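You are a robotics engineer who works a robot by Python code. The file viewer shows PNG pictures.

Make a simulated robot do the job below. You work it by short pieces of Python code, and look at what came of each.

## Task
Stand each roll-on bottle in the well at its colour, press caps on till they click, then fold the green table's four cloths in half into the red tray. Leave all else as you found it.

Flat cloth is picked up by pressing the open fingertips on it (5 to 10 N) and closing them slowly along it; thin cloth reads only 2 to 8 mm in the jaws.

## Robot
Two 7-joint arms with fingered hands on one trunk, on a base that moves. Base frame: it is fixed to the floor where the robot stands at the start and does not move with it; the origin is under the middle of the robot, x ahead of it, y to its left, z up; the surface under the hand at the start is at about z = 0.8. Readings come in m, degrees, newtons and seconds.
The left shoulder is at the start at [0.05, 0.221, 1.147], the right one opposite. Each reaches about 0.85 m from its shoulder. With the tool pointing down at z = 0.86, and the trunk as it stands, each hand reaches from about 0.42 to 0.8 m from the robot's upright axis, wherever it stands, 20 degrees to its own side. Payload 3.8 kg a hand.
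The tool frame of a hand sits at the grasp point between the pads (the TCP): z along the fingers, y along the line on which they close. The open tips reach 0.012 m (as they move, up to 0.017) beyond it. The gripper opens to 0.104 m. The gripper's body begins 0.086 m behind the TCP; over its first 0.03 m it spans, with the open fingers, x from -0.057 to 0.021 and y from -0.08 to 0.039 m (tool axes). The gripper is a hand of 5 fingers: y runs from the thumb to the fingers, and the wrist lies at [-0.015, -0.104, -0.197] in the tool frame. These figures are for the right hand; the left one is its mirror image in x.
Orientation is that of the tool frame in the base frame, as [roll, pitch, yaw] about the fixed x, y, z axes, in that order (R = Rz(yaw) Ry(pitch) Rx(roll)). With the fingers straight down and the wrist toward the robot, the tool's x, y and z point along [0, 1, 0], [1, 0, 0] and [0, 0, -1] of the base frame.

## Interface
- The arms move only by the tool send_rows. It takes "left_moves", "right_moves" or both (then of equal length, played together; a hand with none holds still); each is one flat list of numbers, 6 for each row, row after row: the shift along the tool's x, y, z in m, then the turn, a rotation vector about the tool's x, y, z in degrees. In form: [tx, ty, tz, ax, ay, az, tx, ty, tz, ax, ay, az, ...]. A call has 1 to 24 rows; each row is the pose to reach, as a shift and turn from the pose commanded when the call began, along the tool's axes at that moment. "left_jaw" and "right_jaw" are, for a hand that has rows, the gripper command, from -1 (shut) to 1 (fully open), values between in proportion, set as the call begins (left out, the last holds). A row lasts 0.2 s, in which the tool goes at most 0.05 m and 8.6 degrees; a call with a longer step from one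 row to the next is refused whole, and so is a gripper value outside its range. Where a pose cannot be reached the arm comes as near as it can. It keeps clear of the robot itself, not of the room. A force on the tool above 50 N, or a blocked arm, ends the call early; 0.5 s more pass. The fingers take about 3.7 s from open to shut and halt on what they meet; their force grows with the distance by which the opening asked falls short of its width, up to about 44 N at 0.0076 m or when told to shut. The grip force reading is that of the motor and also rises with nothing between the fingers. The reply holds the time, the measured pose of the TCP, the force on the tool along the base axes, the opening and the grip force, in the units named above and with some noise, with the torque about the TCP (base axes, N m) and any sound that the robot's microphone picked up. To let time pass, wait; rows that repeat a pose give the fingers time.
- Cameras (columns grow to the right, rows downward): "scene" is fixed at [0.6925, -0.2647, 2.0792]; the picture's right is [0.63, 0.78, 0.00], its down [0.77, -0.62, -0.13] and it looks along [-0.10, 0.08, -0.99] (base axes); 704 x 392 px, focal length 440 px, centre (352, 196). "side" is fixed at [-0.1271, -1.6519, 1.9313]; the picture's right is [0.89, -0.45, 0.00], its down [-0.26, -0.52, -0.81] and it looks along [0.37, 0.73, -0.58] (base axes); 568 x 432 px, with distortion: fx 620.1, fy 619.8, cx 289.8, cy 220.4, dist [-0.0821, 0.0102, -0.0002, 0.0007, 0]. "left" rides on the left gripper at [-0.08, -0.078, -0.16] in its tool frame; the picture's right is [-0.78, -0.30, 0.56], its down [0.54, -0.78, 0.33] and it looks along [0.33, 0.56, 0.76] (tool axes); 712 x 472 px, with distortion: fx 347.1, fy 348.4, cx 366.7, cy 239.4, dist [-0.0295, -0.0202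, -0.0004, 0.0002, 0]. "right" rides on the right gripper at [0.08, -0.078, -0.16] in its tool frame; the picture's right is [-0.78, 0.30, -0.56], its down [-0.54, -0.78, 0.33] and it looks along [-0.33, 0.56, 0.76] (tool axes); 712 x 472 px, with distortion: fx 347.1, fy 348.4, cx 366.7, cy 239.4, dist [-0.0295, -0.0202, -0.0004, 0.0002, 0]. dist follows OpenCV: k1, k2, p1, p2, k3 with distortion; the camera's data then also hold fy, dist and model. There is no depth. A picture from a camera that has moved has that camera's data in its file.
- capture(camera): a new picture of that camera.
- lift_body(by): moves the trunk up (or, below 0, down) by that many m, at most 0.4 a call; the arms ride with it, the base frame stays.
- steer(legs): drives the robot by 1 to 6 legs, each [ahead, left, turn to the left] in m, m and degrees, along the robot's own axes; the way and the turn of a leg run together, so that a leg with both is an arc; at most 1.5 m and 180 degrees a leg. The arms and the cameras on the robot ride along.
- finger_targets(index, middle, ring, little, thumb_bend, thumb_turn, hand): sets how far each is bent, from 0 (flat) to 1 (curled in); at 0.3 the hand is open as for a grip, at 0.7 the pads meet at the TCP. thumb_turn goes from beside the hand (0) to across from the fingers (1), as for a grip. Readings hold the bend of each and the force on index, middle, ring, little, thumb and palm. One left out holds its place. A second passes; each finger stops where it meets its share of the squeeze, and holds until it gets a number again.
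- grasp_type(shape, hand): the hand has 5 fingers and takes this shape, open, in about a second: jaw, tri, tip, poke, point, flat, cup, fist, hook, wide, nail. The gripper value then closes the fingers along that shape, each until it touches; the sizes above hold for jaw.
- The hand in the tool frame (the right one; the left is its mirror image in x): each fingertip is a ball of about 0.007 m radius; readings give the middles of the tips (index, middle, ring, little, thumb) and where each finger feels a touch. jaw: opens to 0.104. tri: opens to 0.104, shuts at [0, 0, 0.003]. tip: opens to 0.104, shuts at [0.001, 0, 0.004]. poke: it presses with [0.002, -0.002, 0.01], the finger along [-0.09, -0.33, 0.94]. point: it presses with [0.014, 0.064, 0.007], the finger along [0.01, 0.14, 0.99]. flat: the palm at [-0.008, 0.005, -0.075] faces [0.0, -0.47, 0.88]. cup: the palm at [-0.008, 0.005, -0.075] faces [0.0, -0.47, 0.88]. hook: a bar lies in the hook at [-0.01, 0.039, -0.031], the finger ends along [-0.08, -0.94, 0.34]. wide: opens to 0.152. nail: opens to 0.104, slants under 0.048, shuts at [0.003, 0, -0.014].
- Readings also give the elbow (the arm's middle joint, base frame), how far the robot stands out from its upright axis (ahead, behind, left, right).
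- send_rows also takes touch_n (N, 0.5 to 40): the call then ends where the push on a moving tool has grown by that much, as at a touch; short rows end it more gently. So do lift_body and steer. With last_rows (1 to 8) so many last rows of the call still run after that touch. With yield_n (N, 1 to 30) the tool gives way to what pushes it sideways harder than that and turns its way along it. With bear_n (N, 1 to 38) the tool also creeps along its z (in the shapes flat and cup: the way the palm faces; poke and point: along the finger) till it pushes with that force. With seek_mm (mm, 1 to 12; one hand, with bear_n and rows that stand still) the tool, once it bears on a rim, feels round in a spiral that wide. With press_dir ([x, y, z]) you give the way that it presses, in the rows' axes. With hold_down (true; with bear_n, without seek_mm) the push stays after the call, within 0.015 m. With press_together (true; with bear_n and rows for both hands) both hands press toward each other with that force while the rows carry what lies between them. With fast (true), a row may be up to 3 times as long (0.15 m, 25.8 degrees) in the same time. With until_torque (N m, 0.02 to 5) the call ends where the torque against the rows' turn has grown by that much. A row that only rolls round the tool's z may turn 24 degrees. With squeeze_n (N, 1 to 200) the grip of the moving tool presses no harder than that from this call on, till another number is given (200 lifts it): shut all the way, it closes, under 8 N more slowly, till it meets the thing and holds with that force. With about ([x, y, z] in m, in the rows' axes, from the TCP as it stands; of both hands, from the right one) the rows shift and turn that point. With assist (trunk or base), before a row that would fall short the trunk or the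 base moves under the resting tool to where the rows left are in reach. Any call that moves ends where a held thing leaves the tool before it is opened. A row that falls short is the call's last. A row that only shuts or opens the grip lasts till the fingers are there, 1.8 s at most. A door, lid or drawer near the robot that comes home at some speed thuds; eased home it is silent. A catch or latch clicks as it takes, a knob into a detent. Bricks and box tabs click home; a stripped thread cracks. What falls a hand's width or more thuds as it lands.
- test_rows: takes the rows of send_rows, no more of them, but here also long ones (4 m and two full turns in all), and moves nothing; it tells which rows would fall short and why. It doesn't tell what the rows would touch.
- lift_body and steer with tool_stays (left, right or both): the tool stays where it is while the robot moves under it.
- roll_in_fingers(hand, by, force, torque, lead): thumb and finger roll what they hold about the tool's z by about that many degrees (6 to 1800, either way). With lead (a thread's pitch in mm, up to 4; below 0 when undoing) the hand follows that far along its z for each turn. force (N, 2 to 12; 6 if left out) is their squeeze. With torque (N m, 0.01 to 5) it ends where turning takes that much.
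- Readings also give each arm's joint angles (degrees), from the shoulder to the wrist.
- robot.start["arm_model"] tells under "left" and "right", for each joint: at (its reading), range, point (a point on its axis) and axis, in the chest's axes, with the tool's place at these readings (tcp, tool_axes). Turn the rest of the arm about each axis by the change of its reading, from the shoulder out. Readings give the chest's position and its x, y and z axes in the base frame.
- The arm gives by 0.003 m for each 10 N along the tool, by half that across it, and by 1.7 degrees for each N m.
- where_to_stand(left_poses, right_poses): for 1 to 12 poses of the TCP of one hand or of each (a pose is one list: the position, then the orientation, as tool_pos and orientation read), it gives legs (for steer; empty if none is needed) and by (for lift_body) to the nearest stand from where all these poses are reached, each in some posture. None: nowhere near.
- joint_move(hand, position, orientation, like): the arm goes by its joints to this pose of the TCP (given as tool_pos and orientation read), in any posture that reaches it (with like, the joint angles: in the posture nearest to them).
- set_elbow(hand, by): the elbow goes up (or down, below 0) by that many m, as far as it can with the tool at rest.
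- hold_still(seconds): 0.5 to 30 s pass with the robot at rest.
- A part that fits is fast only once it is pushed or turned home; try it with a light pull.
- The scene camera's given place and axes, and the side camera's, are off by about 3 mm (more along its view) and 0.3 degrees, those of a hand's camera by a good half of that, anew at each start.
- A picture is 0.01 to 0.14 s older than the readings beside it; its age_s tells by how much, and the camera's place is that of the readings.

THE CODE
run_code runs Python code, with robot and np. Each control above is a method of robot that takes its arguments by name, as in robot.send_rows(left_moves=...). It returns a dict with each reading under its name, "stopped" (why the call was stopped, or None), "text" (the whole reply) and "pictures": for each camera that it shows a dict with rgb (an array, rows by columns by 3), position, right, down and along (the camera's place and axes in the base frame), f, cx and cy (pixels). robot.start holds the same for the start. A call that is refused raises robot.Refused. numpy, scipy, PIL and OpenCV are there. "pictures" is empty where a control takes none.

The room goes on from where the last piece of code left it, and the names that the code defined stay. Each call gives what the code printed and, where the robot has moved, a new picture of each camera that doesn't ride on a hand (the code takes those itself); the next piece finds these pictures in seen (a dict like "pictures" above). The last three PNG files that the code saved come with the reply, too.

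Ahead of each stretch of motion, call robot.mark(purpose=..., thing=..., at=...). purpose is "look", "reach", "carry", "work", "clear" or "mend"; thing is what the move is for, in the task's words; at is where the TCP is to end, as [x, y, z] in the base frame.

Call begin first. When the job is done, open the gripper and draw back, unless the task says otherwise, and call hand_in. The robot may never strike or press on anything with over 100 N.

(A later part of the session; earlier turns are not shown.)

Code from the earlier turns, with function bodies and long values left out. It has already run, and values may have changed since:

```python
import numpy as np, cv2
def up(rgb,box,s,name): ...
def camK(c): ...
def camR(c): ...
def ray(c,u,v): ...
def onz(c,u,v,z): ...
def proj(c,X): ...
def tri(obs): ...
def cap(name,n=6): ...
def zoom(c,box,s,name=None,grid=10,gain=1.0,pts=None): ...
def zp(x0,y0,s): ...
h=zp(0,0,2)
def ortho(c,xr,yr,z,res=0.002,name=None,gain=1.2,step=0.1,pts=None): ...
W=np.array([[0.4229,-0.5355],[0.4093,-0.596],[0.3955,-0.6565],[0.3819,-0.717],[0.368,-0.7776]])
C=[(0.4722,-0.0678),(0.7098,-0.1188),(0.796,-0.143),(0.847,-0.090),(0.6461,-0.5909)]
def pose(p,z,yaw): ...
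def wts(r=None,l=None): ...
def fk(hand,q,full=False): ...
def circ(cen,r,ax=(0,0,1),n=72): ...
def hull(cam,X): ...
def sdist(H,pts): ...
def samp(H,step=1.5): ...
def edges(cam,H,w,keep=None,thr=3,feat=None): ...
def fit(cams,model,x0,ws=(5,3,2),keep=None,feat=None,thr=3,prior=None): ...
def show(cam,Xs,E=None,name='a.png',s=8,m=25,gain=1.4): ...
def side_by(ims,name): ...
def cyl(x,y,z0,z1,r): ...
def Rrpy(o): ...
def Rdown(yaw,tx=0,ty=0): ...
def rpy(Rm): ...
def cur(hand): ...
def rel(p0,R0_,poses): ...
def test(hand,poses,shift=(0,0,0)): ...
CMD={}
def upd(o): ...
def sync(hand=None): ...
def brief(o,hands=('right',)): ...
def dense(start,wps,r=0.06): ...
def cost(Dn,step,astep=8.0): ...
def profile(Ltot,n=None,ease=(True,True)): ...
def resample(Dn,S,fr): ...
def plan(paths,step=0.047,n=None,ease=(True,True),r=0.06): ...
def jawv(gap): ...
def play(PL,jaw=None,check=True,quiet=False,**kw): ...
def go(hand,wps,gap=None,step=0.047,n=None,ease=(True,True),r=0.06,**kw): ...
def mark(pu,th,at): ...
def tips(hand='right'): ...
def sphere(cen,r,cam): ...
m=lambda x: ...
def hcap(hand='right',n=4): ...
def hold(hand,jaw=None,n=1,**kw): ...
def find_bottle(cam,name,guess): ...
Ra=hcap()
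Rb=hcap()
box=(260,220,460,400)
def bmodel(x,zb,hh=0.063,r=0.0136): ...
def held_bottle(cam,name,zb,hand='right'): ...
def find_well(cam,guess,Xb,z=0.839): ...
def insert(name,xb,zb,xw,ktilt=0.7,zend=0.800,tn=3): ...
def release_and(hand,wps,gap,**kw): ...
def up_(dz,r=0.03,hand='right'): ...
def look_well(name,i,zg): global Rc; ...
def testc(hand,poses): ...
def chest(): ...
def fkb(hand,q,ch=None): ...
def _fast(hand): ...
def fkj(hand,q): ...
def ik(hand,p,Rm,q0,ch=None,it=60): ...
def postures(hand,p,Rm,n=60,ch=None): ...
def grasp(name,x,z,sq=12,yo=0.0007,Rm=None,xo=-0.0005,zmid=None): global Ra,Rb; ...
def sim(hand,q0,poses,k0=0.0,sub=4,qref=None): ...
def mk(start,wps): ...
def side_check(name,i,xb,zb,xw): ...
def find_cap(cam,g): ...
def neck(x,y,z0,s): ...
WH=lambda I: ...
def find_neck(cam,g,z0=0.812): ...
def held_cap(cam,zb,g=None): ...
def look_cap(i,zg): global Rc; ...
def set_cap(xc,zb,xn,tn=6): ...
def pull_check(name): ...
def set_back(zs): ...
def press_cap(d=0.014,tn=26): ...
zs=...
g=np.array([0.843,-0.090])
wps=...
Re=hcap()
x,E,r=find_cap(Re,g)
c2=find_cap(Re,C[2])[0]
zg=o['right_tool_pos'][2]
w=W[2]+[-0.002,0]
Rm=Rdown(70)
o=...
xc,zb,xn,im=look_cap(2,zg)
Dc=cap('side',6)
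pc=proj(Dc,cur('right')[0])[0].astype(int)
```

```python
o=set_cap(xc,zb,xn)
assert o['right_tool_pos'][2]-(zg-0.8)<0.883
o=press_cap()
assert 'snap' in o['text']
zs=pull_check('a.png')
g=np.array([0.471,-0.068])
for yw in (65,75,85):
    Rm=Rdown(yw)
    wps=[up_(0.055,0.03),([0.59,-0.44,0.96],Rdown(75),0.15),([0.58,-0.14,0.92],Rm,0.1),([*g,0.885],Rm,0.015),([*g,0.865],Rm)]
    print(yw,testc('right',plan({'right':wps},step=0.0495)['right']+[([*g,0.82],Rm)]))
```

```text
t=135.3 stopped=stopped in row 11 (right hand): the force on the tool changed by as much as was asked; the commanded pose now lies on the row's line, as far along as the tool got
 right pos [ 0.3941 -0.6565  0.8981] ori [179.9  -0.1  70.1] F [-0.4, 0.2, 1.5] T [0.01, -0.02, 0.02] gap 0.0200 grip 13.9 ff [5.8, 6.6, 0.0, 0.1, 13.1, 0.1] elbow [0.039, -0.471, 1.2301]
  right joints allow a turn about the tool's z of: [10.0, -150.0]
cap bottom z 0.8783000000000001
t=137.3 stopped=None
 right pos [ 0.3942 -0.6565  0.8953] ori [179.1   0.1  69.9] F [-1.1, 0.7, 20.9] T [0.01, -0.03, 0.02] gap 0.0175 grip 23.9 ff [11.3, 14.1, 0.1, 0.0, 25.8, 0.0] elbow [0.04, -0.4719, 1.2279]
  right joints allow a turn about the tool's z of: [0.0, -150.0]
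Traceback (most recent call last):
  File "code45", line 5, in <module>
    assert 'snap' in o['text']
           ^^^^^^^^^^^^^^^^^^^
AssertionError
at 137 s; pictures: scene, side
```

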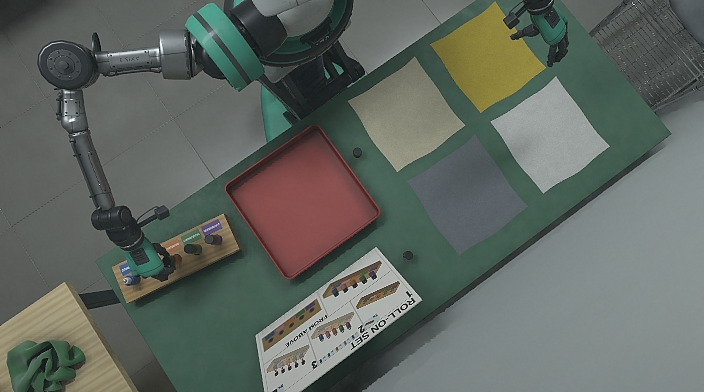

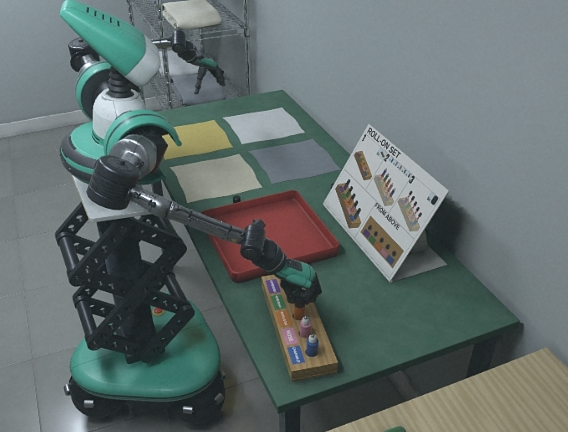

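```python
Rd=hcap();Dd=cap('side',4); pc=proj(Dd,cur('right')[0])[0].astype(int)
side_by([zoom(Rd,(270,240,430,390),5,gain=1.8),zoom(Dd,(pc[0]-28,pc[1]-30,pc[0]+32,pc[1]+40),10,gain=1.5)],'a.png')
print(o['right_fingertips'],o.get('right_touch'))
```

```text
[[0.0078, 0.0143, 0.0047], [-0.0103, 0.014, 0.0027], [-0.0247, -0.0044, -0.0645], [-0.0368, -0.0058, -0.0699], [0.0003, -0.0161, 0.0029]] [[0.0063, 0.0124, 0.0034], [-0.0064, 0.011, 0.0035], None, None, [0.0001, -0.0121, 0.0037]]
at 137 s; pictures: a.png
```

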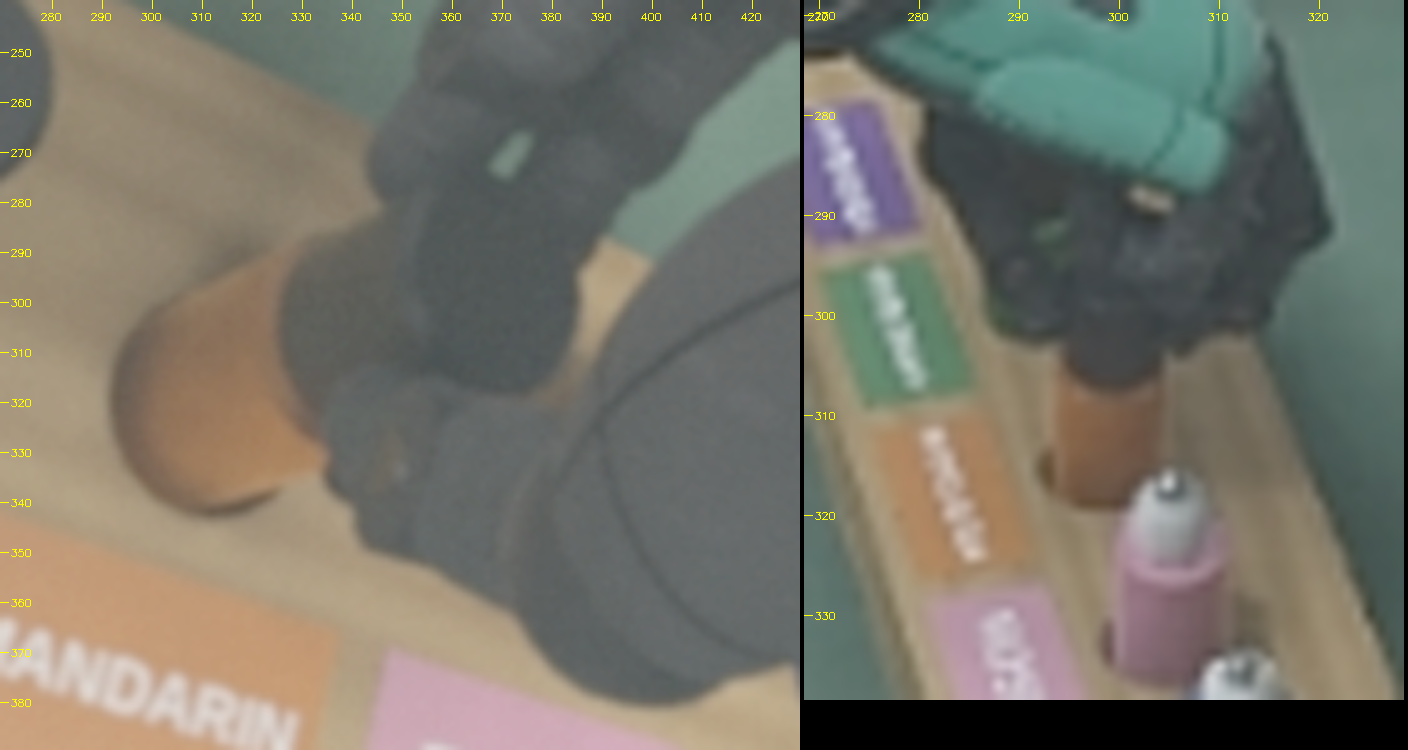

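```python
p,Rm=CMD['right']
o=go('right',[(p-[0,0,0.007],Rm)],step=0.0012,ease=(False,False),touch_n=13,squeeze_n=30)
Rd=hcap();Dd=cap('side',4); pc=proj(Dd,cur('right')[0])[0].astype(int)
side_by([zoom(Rd,(270,240,430,390),5,gain=1.8),zoom(Dd,(pc[0]-28,pc[1]-30,pc[0]+32,pc[1]+40),10,gain=1.5)],'a.png')
```

```text
t=138.8 stopped=None
 right pos [ 0.3941 -0.6577  0.8928] ori [178.8   0.3  69.6] F [-3.0, -0.2, 28.7] T [-0.04, -0.09, 0.02] gap 0.0168 grip 29.8 ff [15.0, 20.5, 0.0, 0.0, 33.8, 0.0] elbow [0.0409, -0.473, 1.228]
  right joints allow a turn about the tool's z of: [0.0, -150.0] | heard: snap
at 139 s; pictures: scene, side, a.png
```

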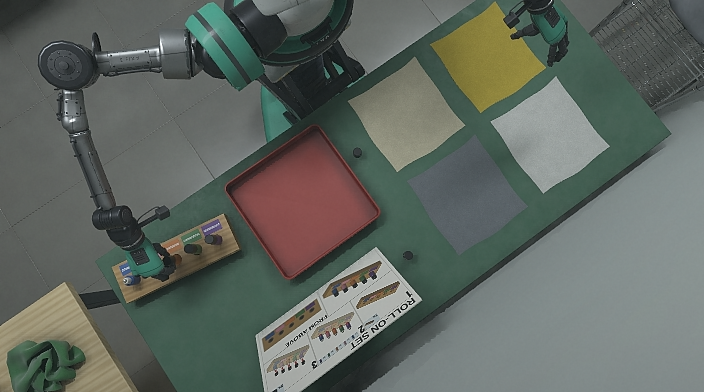

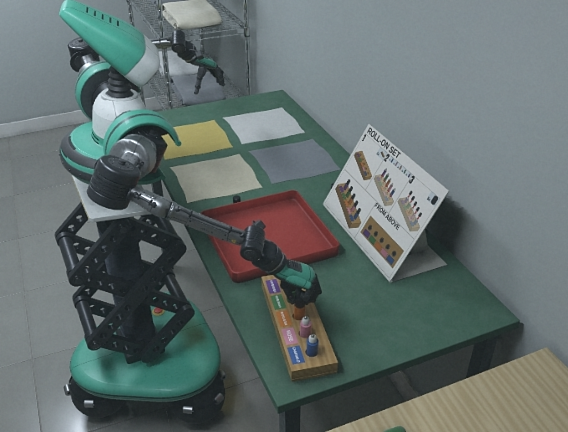

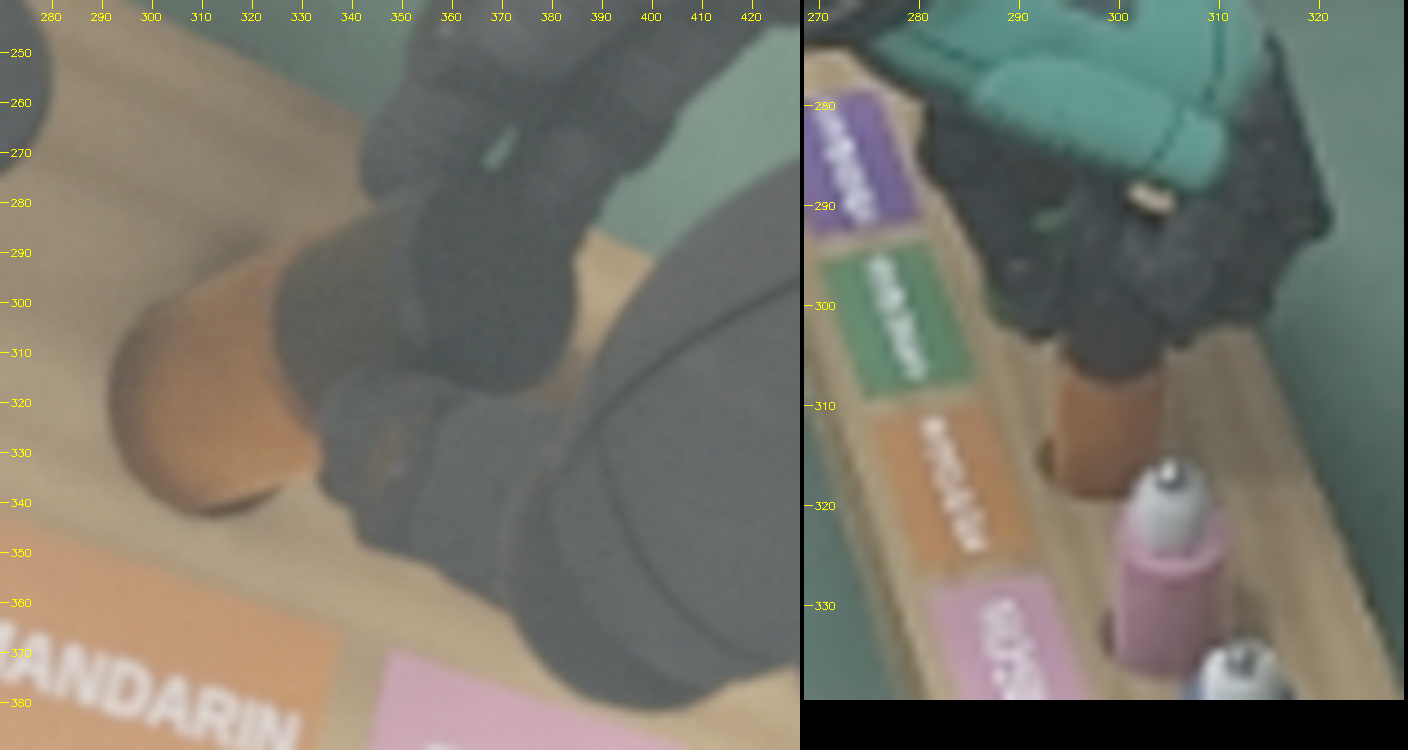

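```python
zs=pull_check('a.png')
g=np.array([0.471,-0.068])
for yw in (65,75,85):
    Rm=Rdown(yw)
    wps=[up_(0.05,0.03),([0.59,-0.44,0.96],Rdown(75),0.15),([0.58,-0.14,0.92],Rm,0.1),([*g,0.885],Rm,0.015),([*g,0.865],Rm)]
    print(yw,testc('right',plan({'right':wps},step=0.0495)['right']+[([*g,0.82],Rm)]))
```

```text
t=139.9 stopped=None
 right pos [ 0.3939 -0.6563  0.8997] ori [179.9  -0.1  69.8] F [0.1, -0.1, -1.2] T [-0.01, -0.04, 0.0] gap 0.0170 grip 14.4 ff [7.0, 8.3, 0.1, 0.1, 13.3, 0.0] elbow [0.0391, -0.4699, 1.231]
  right joints allow a turn about the tool's z of: [10.0, -150.0]
65 every row is in reach
75 every row is in reach
85 every row is in reach
at 140 s; pictures: scene, side, a.png
```

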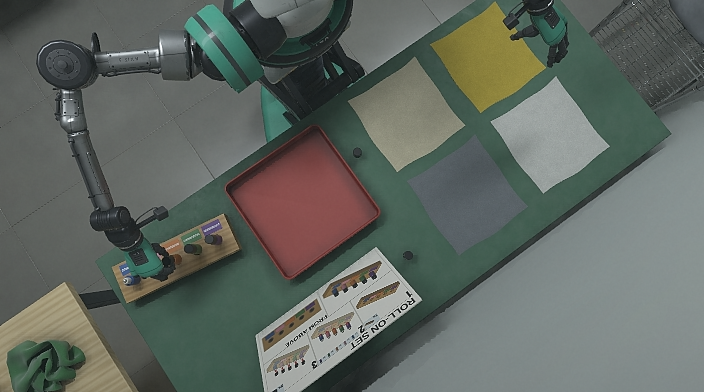

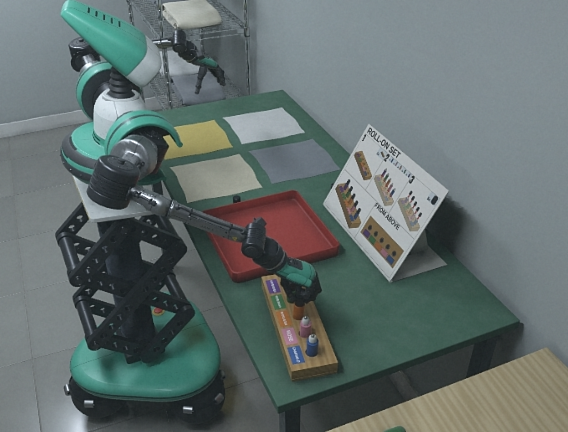

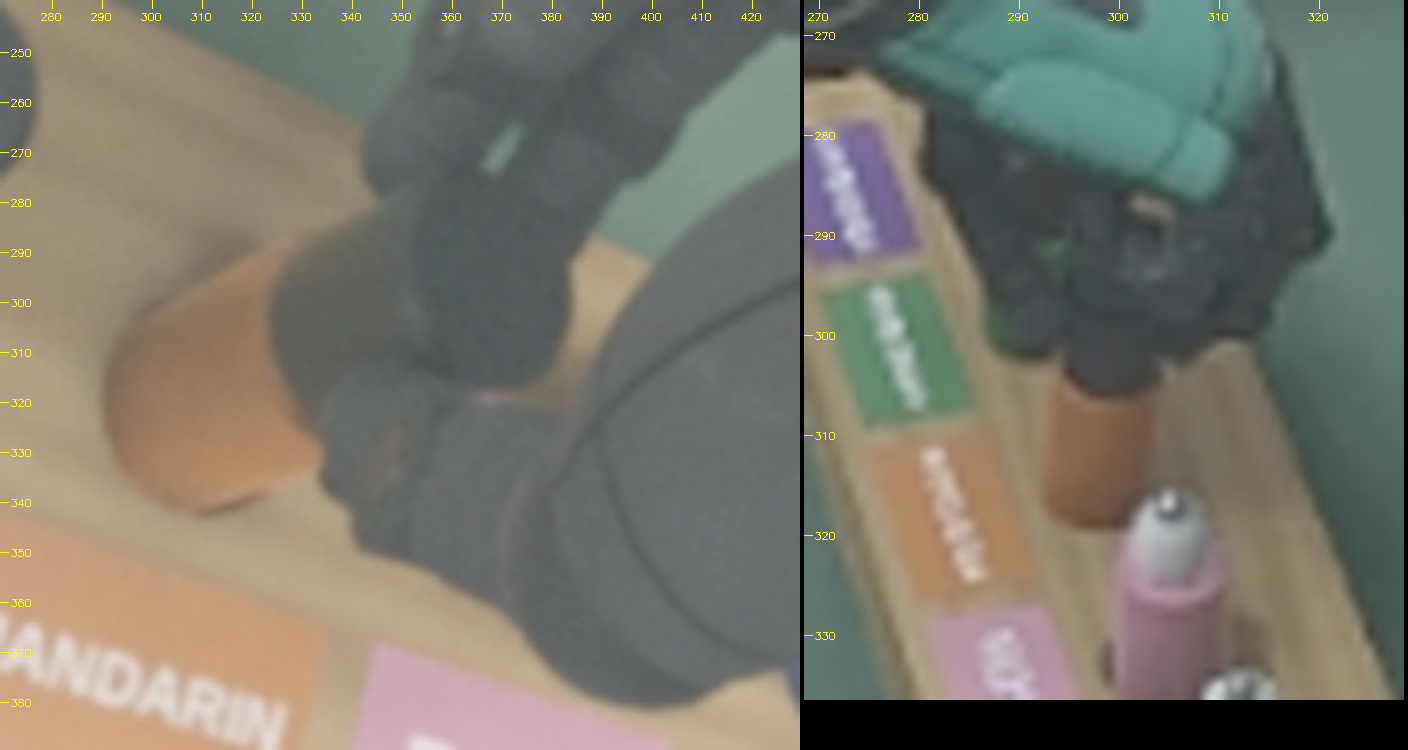

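```python
o=set_back(zs)
Rm=Rdown(78)
wps=[up_(0.055,0.03),([0.59,-0.44,0.96],Rdown(75),0.15),([0.58,-0.14,0.92],Rm,0.1),([*g,0.885],Rm,0.015),([*g,0.865],Rm)]
mark('reach','cap',[*g,0.865])
o=release_and('right',wps,0.046,step=0.0495);print(o['right_joint angles'])
Re=hcap();x,E,r=find_cap(Re,g);print(x,r,o['right_tool_pos'],CMD['right'][0])
show(Re,[cyl(*x,.8,.826,.0123)],E[0],'b.png',s=5,m=50)
print(testc('right',[([*x,0.82],Rm)]))
```

```text
t=141.2 stopped=stopped in row 4 (right hand): the force on the tool changed by as much as was asked; the commanded pose now lies on the row's line, as far along as the tool got
 right pos [ 0.3943 -0.6568  0.8956] ori [179.9  -0.1  69.8] F [-0.1, 0.0, 0.0] T [0.0, -0.05, 0.0] gap 0.0182 grip 14.2 ff [6.8, 7.7, 0.0, 0.1, 13.1, 0.0] elbow [0.04, -0.472, 1.2299]
  right joints allow a turn about the tool's z of: [10.0, -150.0]
t=146.3 stopped=None
 right pos [ 0.4695 -0.068   0.8649] ori [-179.9   -0.1   78. ] F [0.1, 0.0, -0.2] T [0.0, -0.01, 0.01] gap 0.0465 grip 0.0 ff [0.1, 0.0, 0.0, 0.1, 0.0, 0.1] elbow [0.3392, -0.3741, 0.9641]
  right joints allow a turn about the tool's z of: [0.0, -20.0]
[47.9, 36.9, -68.9, 140.7, 14.9, -113.1, 86.4]
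[ 0.4702 -0.0675] 0.1309633234403319 [0.4695, -0.068, 0.8649] [ 0.471 -0.068  0.865]
every row is in reach
at 146 s; pictures: scene, side, b.png
```

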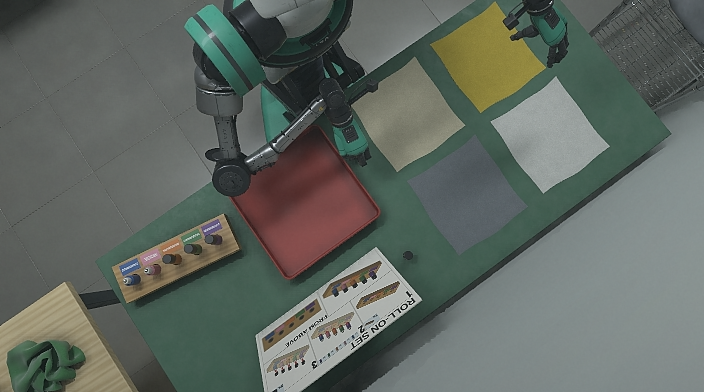

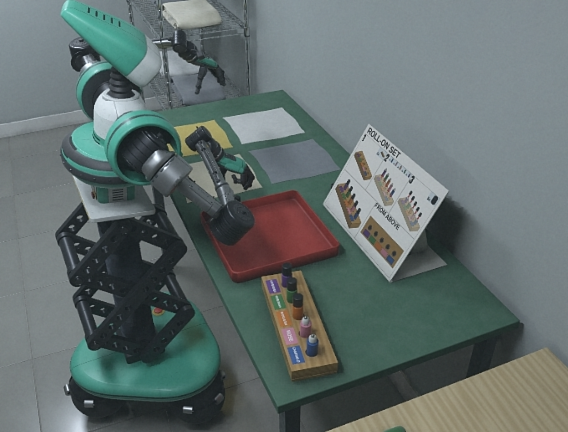

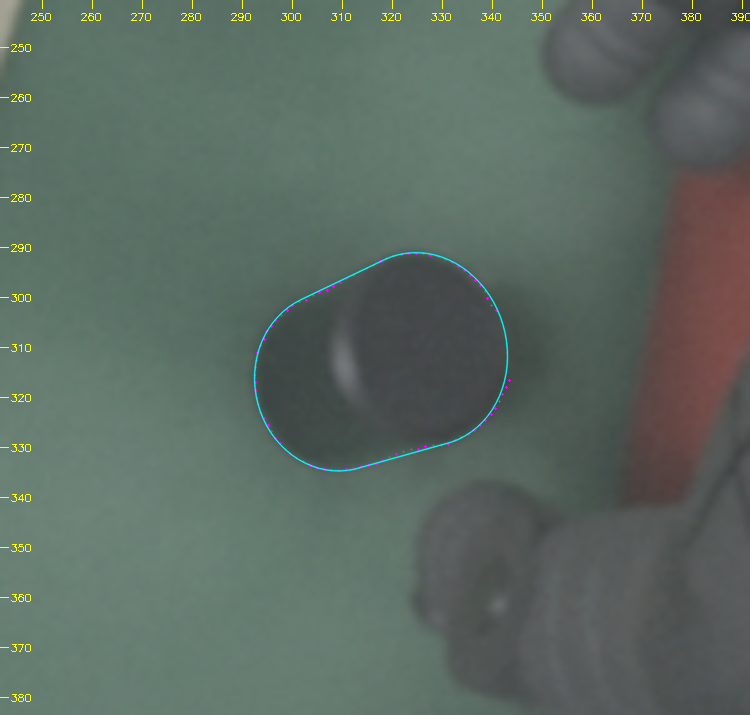

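```python
o=grasp('cap',x,0.820,sq=14,yo=0.0); zg=o['right_tool_pos'][2]
side_by([zoom(Ra,box,4,gain=1.8),zoom(Rb,box,4,gain=1.8)],'a.png')
assert 0.011<o['right_finger_gap']<0.026
w=W[3]+[-0.002,0];Rm=Rdown(68)
mark('carry','cap',[*w,0.90])
o=go('right',[up_(0.06,0.03),([0.58,-0.14,0.93],Rdown(78),0.1),([0.585,-0.46,0.965],Rdown(75),0.15),([*w,0.965],Rm,0.012),([*w,0.95],Rm)],step=0.0495);print(o['right_joint angles'])
xc,zb,xn,im=look_cap(3,zg); Dc=cap('side',6); pc=proj(Dc,cur('right')[0])[0].astype(int)
side_by([im,zoom(Dc,(pc[0]-28,pc[1]-20,pc[0]+32,pc[1]+50),10,gain=1.5)],'b.png')
```

```text
t=149.4 stopped=None
 right pos [ 0.4706 -0.067   0.8199] ori [-179.8   -0.1   78.1] F [-0.2, -0.1, -0.3] T [0.02, -0.04, 0.01] gap 0.0195 grip 10.1 ff [4.4, 4.8, 0.1, 0.1, 8.8, 0.0] elbow [0.322, -0.381, 0.9549]
  right joints allow a turn about the tool's z of: [10.0, -280.0]
t=153.7 stopped=None
 right pos [ 0.3792 -0.7171  0.9491] ori [179.8   0.   68.1] F [0.2, -0.1, -0.5] T [0.01, -0.02, 0.01] gap 0.0185 grip 13.7 ff [6.8, 7.0, 0.0, 0.0, 12.7, 0.0] elbow [0.0401, -0.474, 1.2211]
  right joints allow a turn about the tool's z of: [190.0, -80.0]
[70.5, 126.0, -82.5, 89.5, 121.1, -40.3, -23.9]
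cap [ 0.3791 -0.7168] [-0.0001  0.0003] 0.17215424984240058 49
neck [ 0.3794 -0.7188] [-0.0025 -0.0018] 0.2882778456665249 60 offset [ 0.0003 -0.002 ]
at 154 s; pictures: scene, side, a.png, b.png
```

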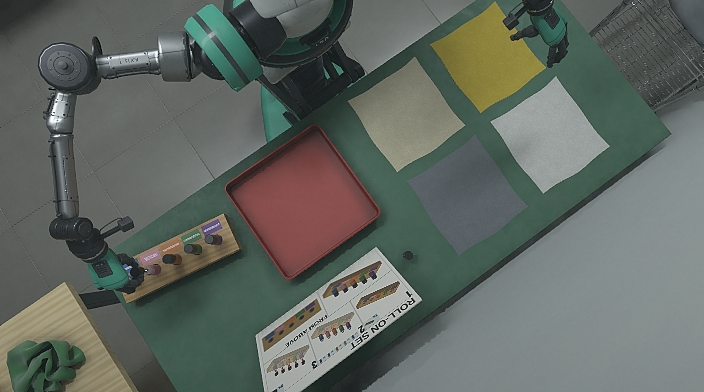

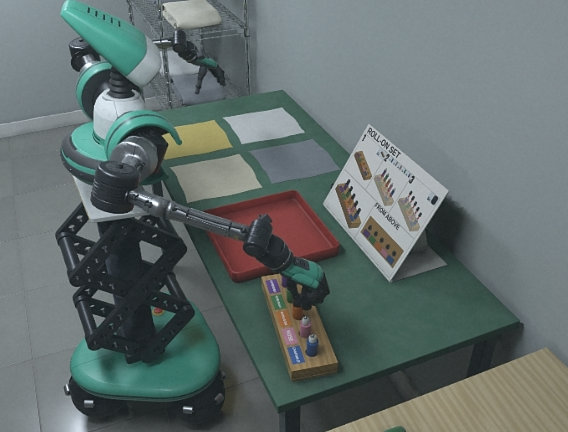

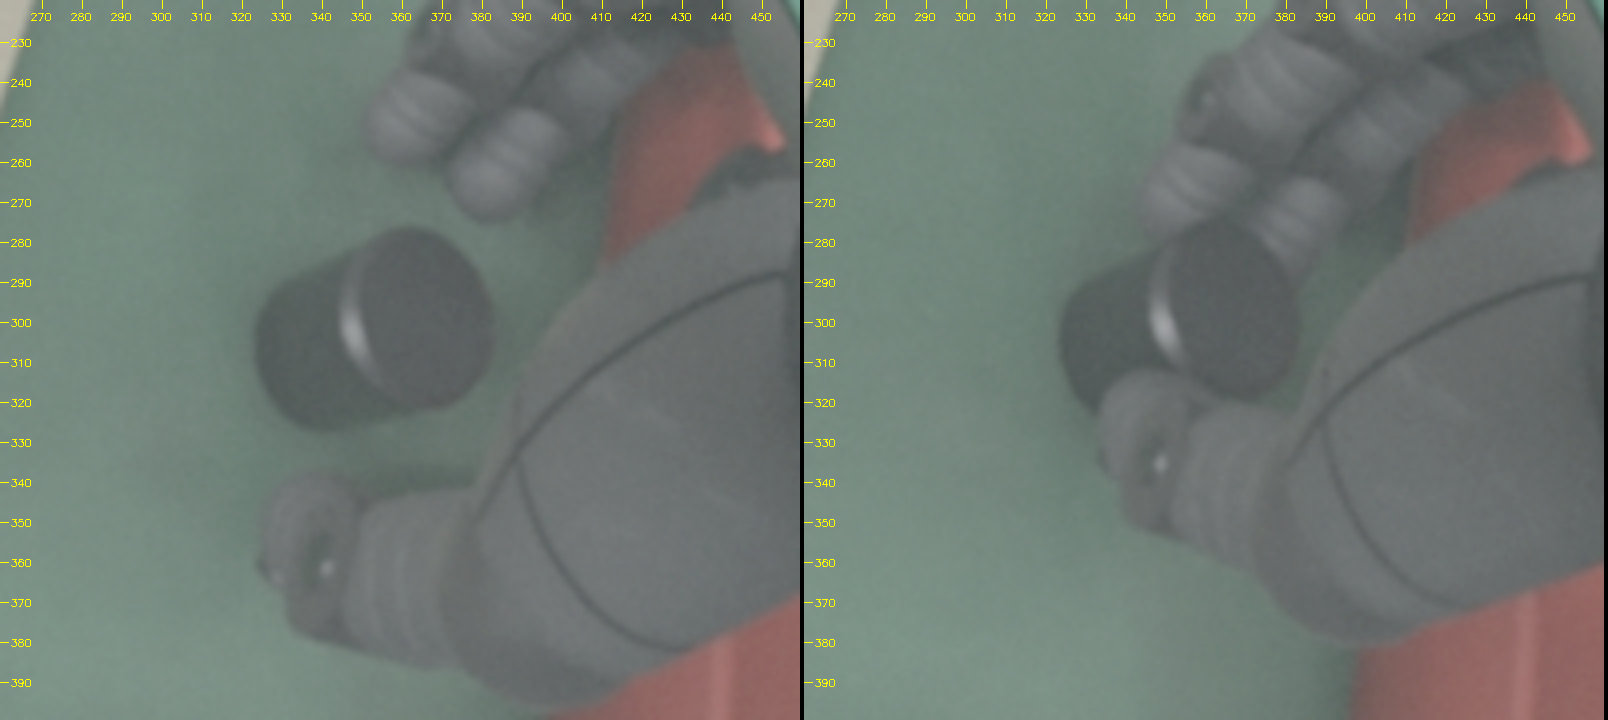

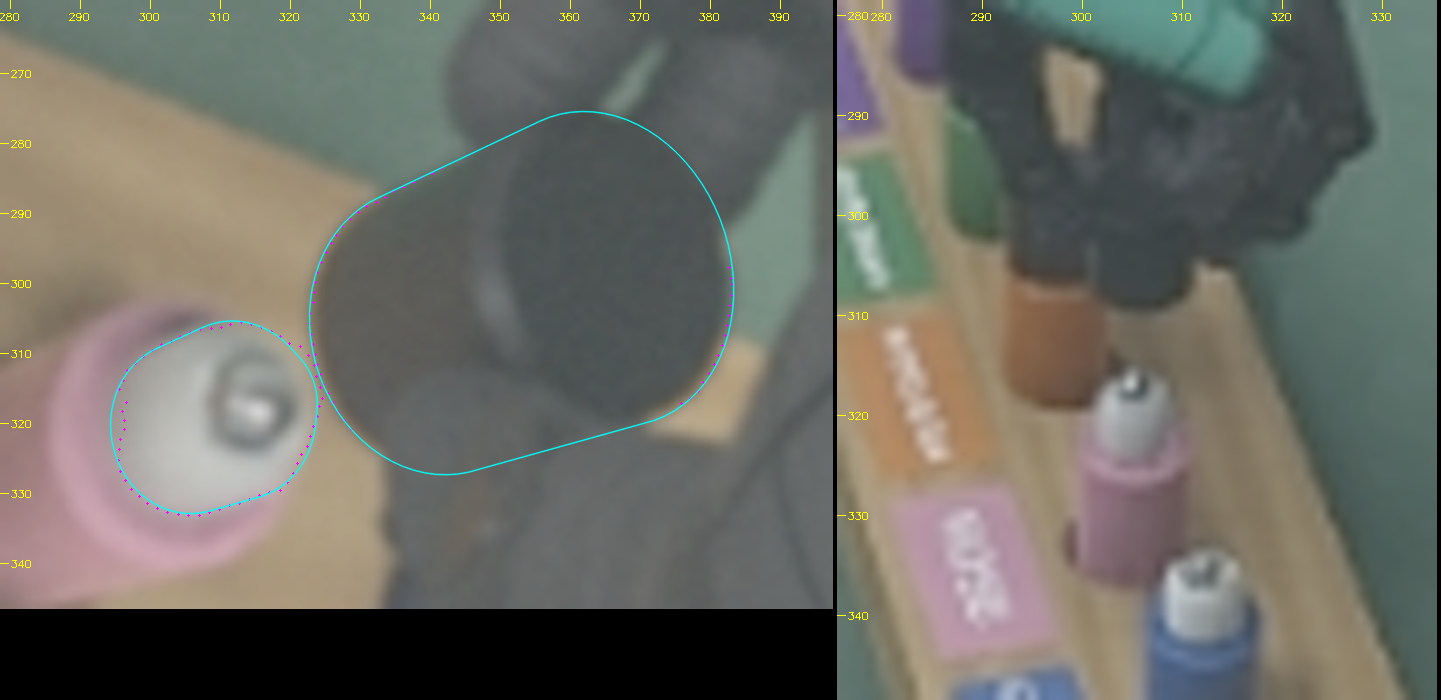

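```python
def press_cap(d=0.019,tn=31):
    p,Rm=CMD['right']
    return go('right',[(p-[0,0,d],Rm)],step=0.0022,ease=(False,False),touch_n=tn,squeeze_n=28)
o=set_cap(xc,zb,xn)
assert o['right_tool_pos'][2]-(zg-0.8)<0.883
o=press_cap()
assert 'snap' in o['text']
zs=pull_check('a.png')
g=np.array([0.796,-0.144]);Rt=Rdown(90,0,-17);print(Rt)
wps=[up_(0.05,0.03),([0.59,-0.44,0.96],Rdown(78),0.15),([0.66,-0.10,0.93],Rt,0.1),([g[0],g[1]+0.02,0.89],Rt,0.015),([g[0],g[1]+0.012,0.868],Rt)]
print(testc('right',plan({'right':wps},step=0.0495)['right']+[([*g,0.82],Rt)]))
for yw in (60,70,80): print(yw,testc('right',wps+wps[::-1][1:4]+[([*W[4],0.96],Rdown(yw,0,-17)),([*W[4],0.88],Rdown(yw,0,-17))]))
```

```text
t=157.4 stopped=stopped in row 11 (right hand): the force on the tool changed by as much as was asked; the commanded pose now lies on the row's line, as far along as the tool got
 right pos [ 0.3795 -0.7192  0.8989] ori [179.8   0.1  68.1] F [0.0, 0.5, 1.6] T [0.01, -0.01, 0.0] gap 0.0190 grip 14.2 ff [6.8, 7.2, 0.0, 0.1, 13.0, 0.1] elbow [0.0491, -0.4832, 1.2049]
  right joints allow a turn about the tool's z of: [10.0, -80.0]
cap bottom z 0.8790000000000001
t=159.7 stopped=None
 right pos [ 0.3804 -0.718   0.8934] ori [179.    0.2  67.8] F [-1.2, 2.1, 25.9] T [-0.02, -0.01, -0.03] gap 0.0180 grip 28.1 ff [14.1, 18.5, 0.1, 0.0, 31.8, 0.0] elbow [0.0501, -0.4839, 1.2008]
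  right joints allow a turn about the tool's z of: [10.0, -80.0] | heard: snap
t=160.8 stopped=None
 right pos [ 0.379  -0.7187  0.8998] ori [-180.    0.   68.] F [0.2, -0.1, -1.0] T [0.01, 0.01, 0.0] gap 0.0175 grip 14.4 ff [6.6, 6.5, 0.0, 0.0, 13.6, 0.0] elbow [0.0479, -0.4822, 1.206]
  right joints allow a turn about the tool's z of: [10.0, -80.0]
[[ 0.      1.      0.    ]
 [ 0.9563 -0.     -0.2924]
 [-0.2924  0.     -0.9563]]
every row is in reach
60 every row is in reach
70 every row is in reach
80 every row is in reach
at 161 s; pictures: scene, side, a.png
```

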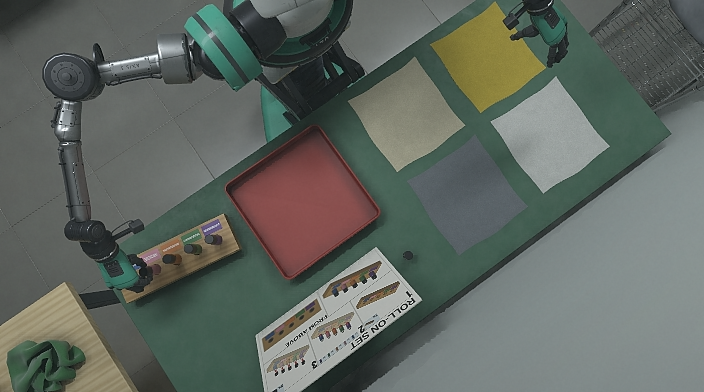

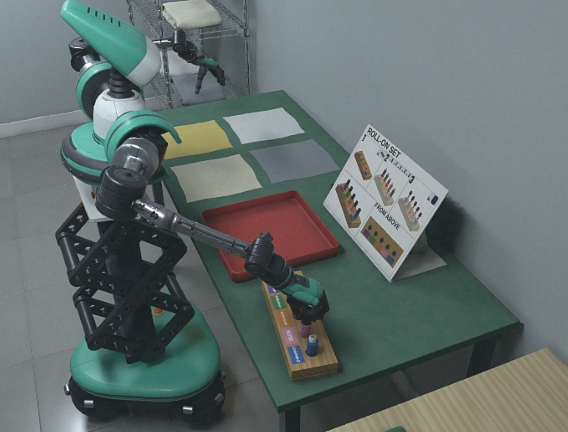

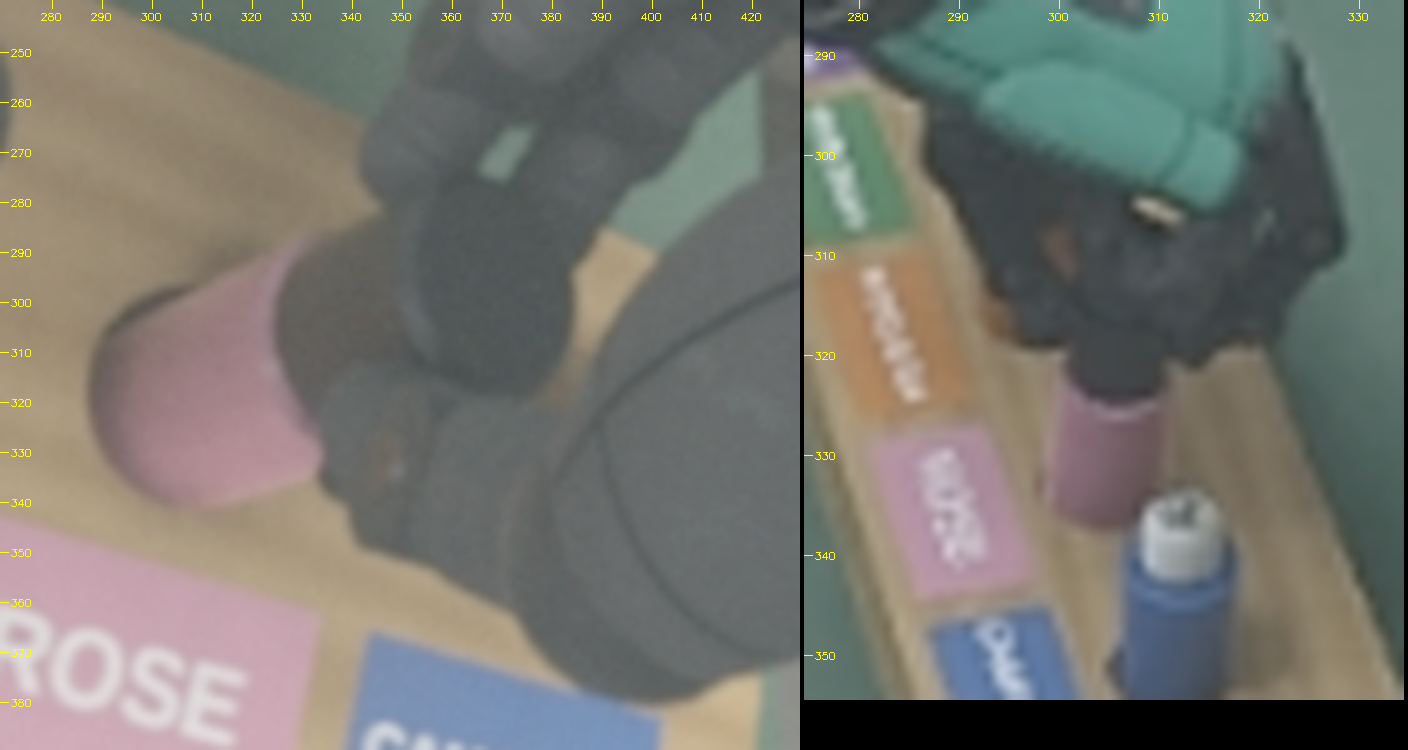

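```python
o=set_back(zs)
wps=[up_(0.055,0.03),([0.59,-0.44,0.96],Rdown(78),0.15),([0.66,-0.09,0.93],Rt,0.1),([g[0],g[1]+0.02,0.89],Rt,0.015),([g[0],g[1]+0.012,0.868],Rt)]
mark('reach','cap',[g[0],g[1]+0.012,0.868])
o=release_and('right',wps,0.046,step=0.0495);print(o['right_joint angles'])
Re=hcap();x,E,r=find_cap(Re,g);print(x,r,o['right_tool_pos'],CMD['right'][0])
show(Re,[cyl(*x,.8,.826,.0123)],E[0],'b.png',s=5,m=50)
zoom(cap('scene',4),(350,200,460,310),8,'a.png',gain=1.5)
```

```text
t=162.1 stopped=stopped in row 4 (right hand): the force on the tool changed by as much as was asked; the commanded pose now lies on the row's line, as far along as the tool got
 right pos [ 0.3798 -0.7193  0.8969] ori [-180.    0.   68.] F [0.1, 0.1, -0.9] T [0.0, -0.01, 0.0] gap 0.0173 grip 13.7 ff [6.3, 6.4, 0.0, 0.0, 12.3, 0.0] elbow [0.0491, -0.4828, 1.204]
  right joints allow a turn about the tool's z of: [10.0, -80.0]
t=167.8 stopped=None
 right pos [ 0.7955 -0.1321  0.8674] ori [179.9  16.9  89.8] F [-0.2, 0.2, 0.0] T [-0.04, -0.03, -0.01] gap 0.0462 grip 0.1 ff [0.0, 0.1, 0.0, 0.0, 0.0, 0.0] elbow [0.4302, -0.2869, 1.032]
  right joints allow a turn about the tool's z of: [60.0, -70.0]
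[70.6, 18.1, -60.5, 68.8, 22.5, -79.2, 37.2]
[ 0.7943 -0.1437] 0.3111191589482154 [0.7955, -0.1321, 0.8674] [ 0.796 -0.132  0.868]
at 168 s; pictures: scene, side, b.png, a.png
```

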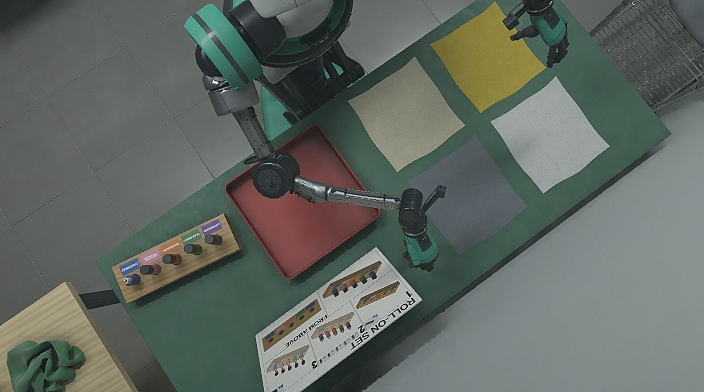

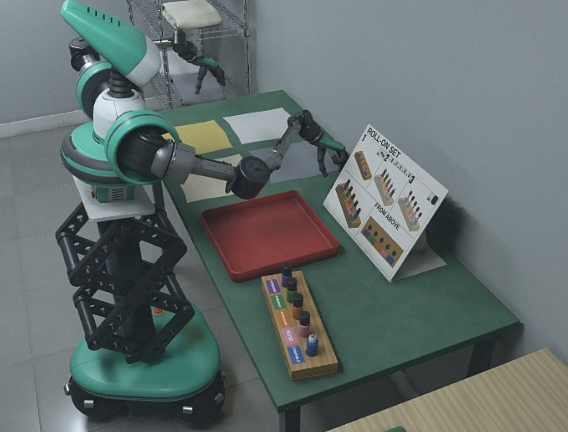

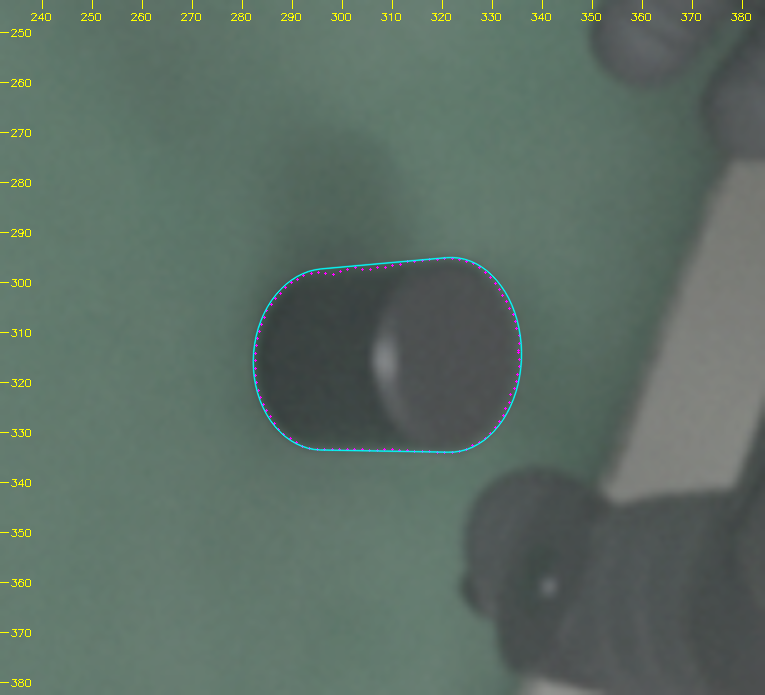

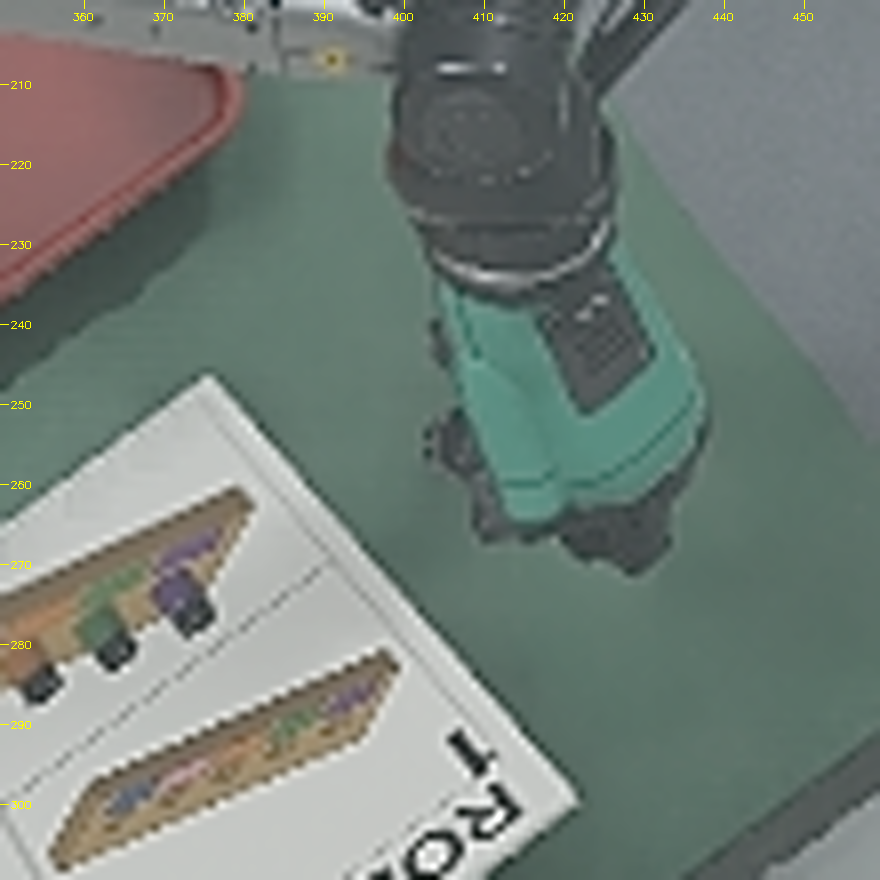

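```python
x3,E3,r3=fit([Re],lambda x:cyl(x[0],x[1],x[2],x[2]+.026,.0122),[*x,0.8],ws=(3,2),feat=lambda I:-I[...,1],thr=2);print(x3,r3)
xx=0.5*(x+x3[:2]); zt=0.5*(0.8+x3[2])
Rm=CMD['right'][1]; err=CMD['right'][0]-cur('right')[0]
tgt=np.array([*xx,zt+0.0165])-Rm@np.array([-0.0005,0,0.0035])+err;print(tgt)
mark('reach','cap',tgt)
o=go('right',[(tgt-Rm[:,2]*0.025,Rm),(tgt,Rm)],step=0.022,r=0.01)
Ra=hcap()
o=hold('right',-1,squeeze_n=14); zg=o['right_tool_pos'][2]+(0.8-zt)
Rb=hcap()
side_by([zoom(Ra,box,4,gain=1.8),zoom(Rb,box,4,gain=1.8)],'a.png')
```

```text
[ 0.7951 -0.1452  0.7979] 0.09440188723849673
[ 0.7952 -0.1429  0.8193]
t=169.1 stopped=None
 right pos [ 0.7947 -0.1427  0.8186] ori [179.8  16.9  89.8] F [-0.1, 0.1, -0.4] T [-0.03, -0.04, -0.02] gap 0.0462 grip 0.0 ff [0.0, 0.0, 0.0, 0.1, 0.0, 0.1] elbow [0.4201, -0.289, 1.014]
  right joints allow a turn about the tool's z of: [60.0, -70.0]
t=171.2 stopped=None
 right pos [ 0.7947 -0.1427  0.8187] ori [179.8  16.8  89.8] F [0.0, 0.1, -0.1] T [-0.03, -0.02, -0.03] gap 0.0185 grip 9.9 ff [3.4, 4.6, 0.0, 0.0, 8.0, 0.1] elbow [0.4201, -0.289, 1.014]
  right joints allow a turn about the tool's z of: [60.0, -70.0]
at 171 s; pictures: scene, side, a.png
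```

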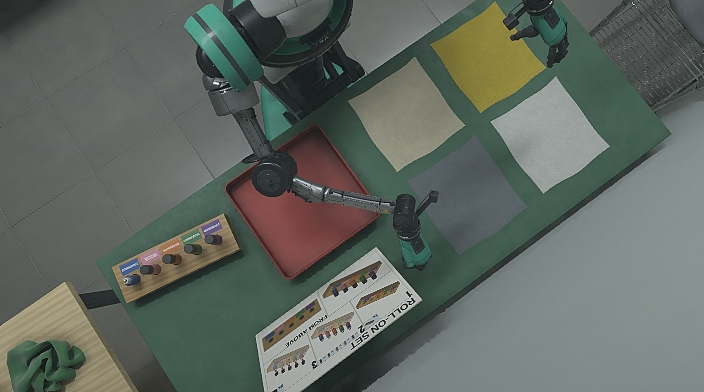

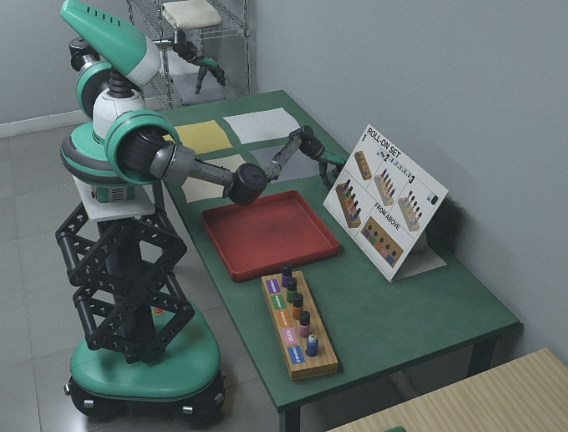

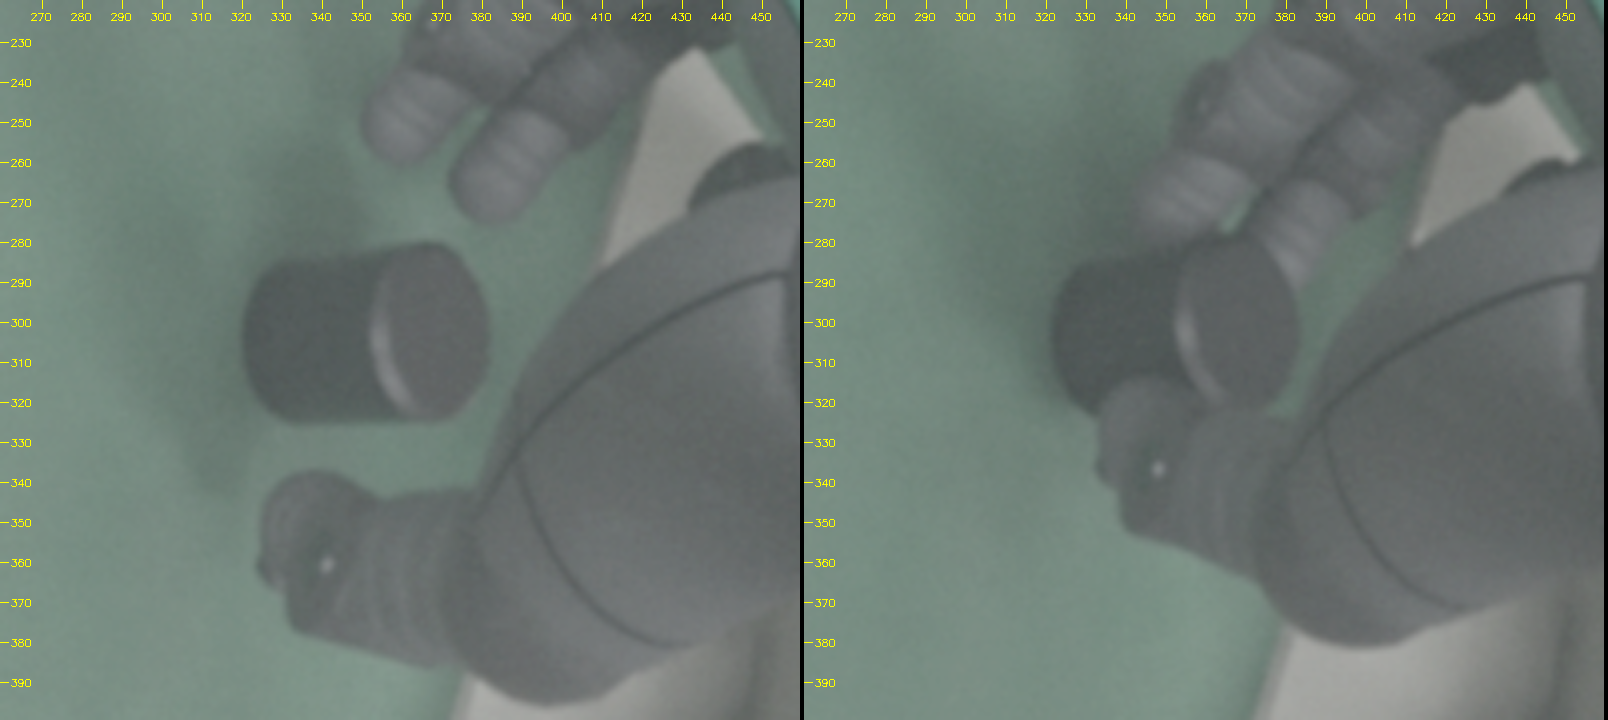

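```python
p=CMD['right'][0]
w=W[4]+[-0.003,0.001];Rm=Rdown(62,0,-17)
mark('carry','cap',[*w,0.90])
o=go('right',[(p+[0,0.022,0.06],Rt,0.04),([0.66,-0.09,0.93],Rt,0.1),([0.58,-0.48,0.965],Rdown(76,0,-17),0.15),([*w,0.968],Rm,0.012),([*w,0.95],Rm)],step=0.0495);print(o['right_joint angles'])
xc,zb,xn,im=look_cap(4,zg); Dc=cap('side',6); pc=proj(Dc,cur('right')[0])[0].astype(int)
side_by([im,zoom(Dc,(pc[0]-28,pc[1]-20,pc[0]+32,pc[1]+50),10,gain=1.5)],'b.png')
```

```text
t=176.1 stopped=None
 right pos [ 0.3638 -0.7766  0.9495] ori [180.   17.2  62.1] F [0.0, 0.2, -0.4] T [-0.05, -0.03, -0.03] gap 0.0175 grip 9.9 ff [3.1, 4.8, 0.0, 0.1, 8.0, 0.0] elbow [0.0631, -0.4769, 1.2471]
  right joints allow a turn about the tool's z of: [0.0, -80.0]
[57.9, 125.2, -78.0, 89.2, 99.0, -30.6, -5.8]
cap [ 0.3619 -0.7792] [-0.0019 -0.0026] 0.3218270133215355 52
neck [ 0.365 -0.779] [-0.003  -0.0014] 0.19655998339877598 59 offset [0.0031 0.0002]
at 176 s; pictures: scene, side, b.png
```

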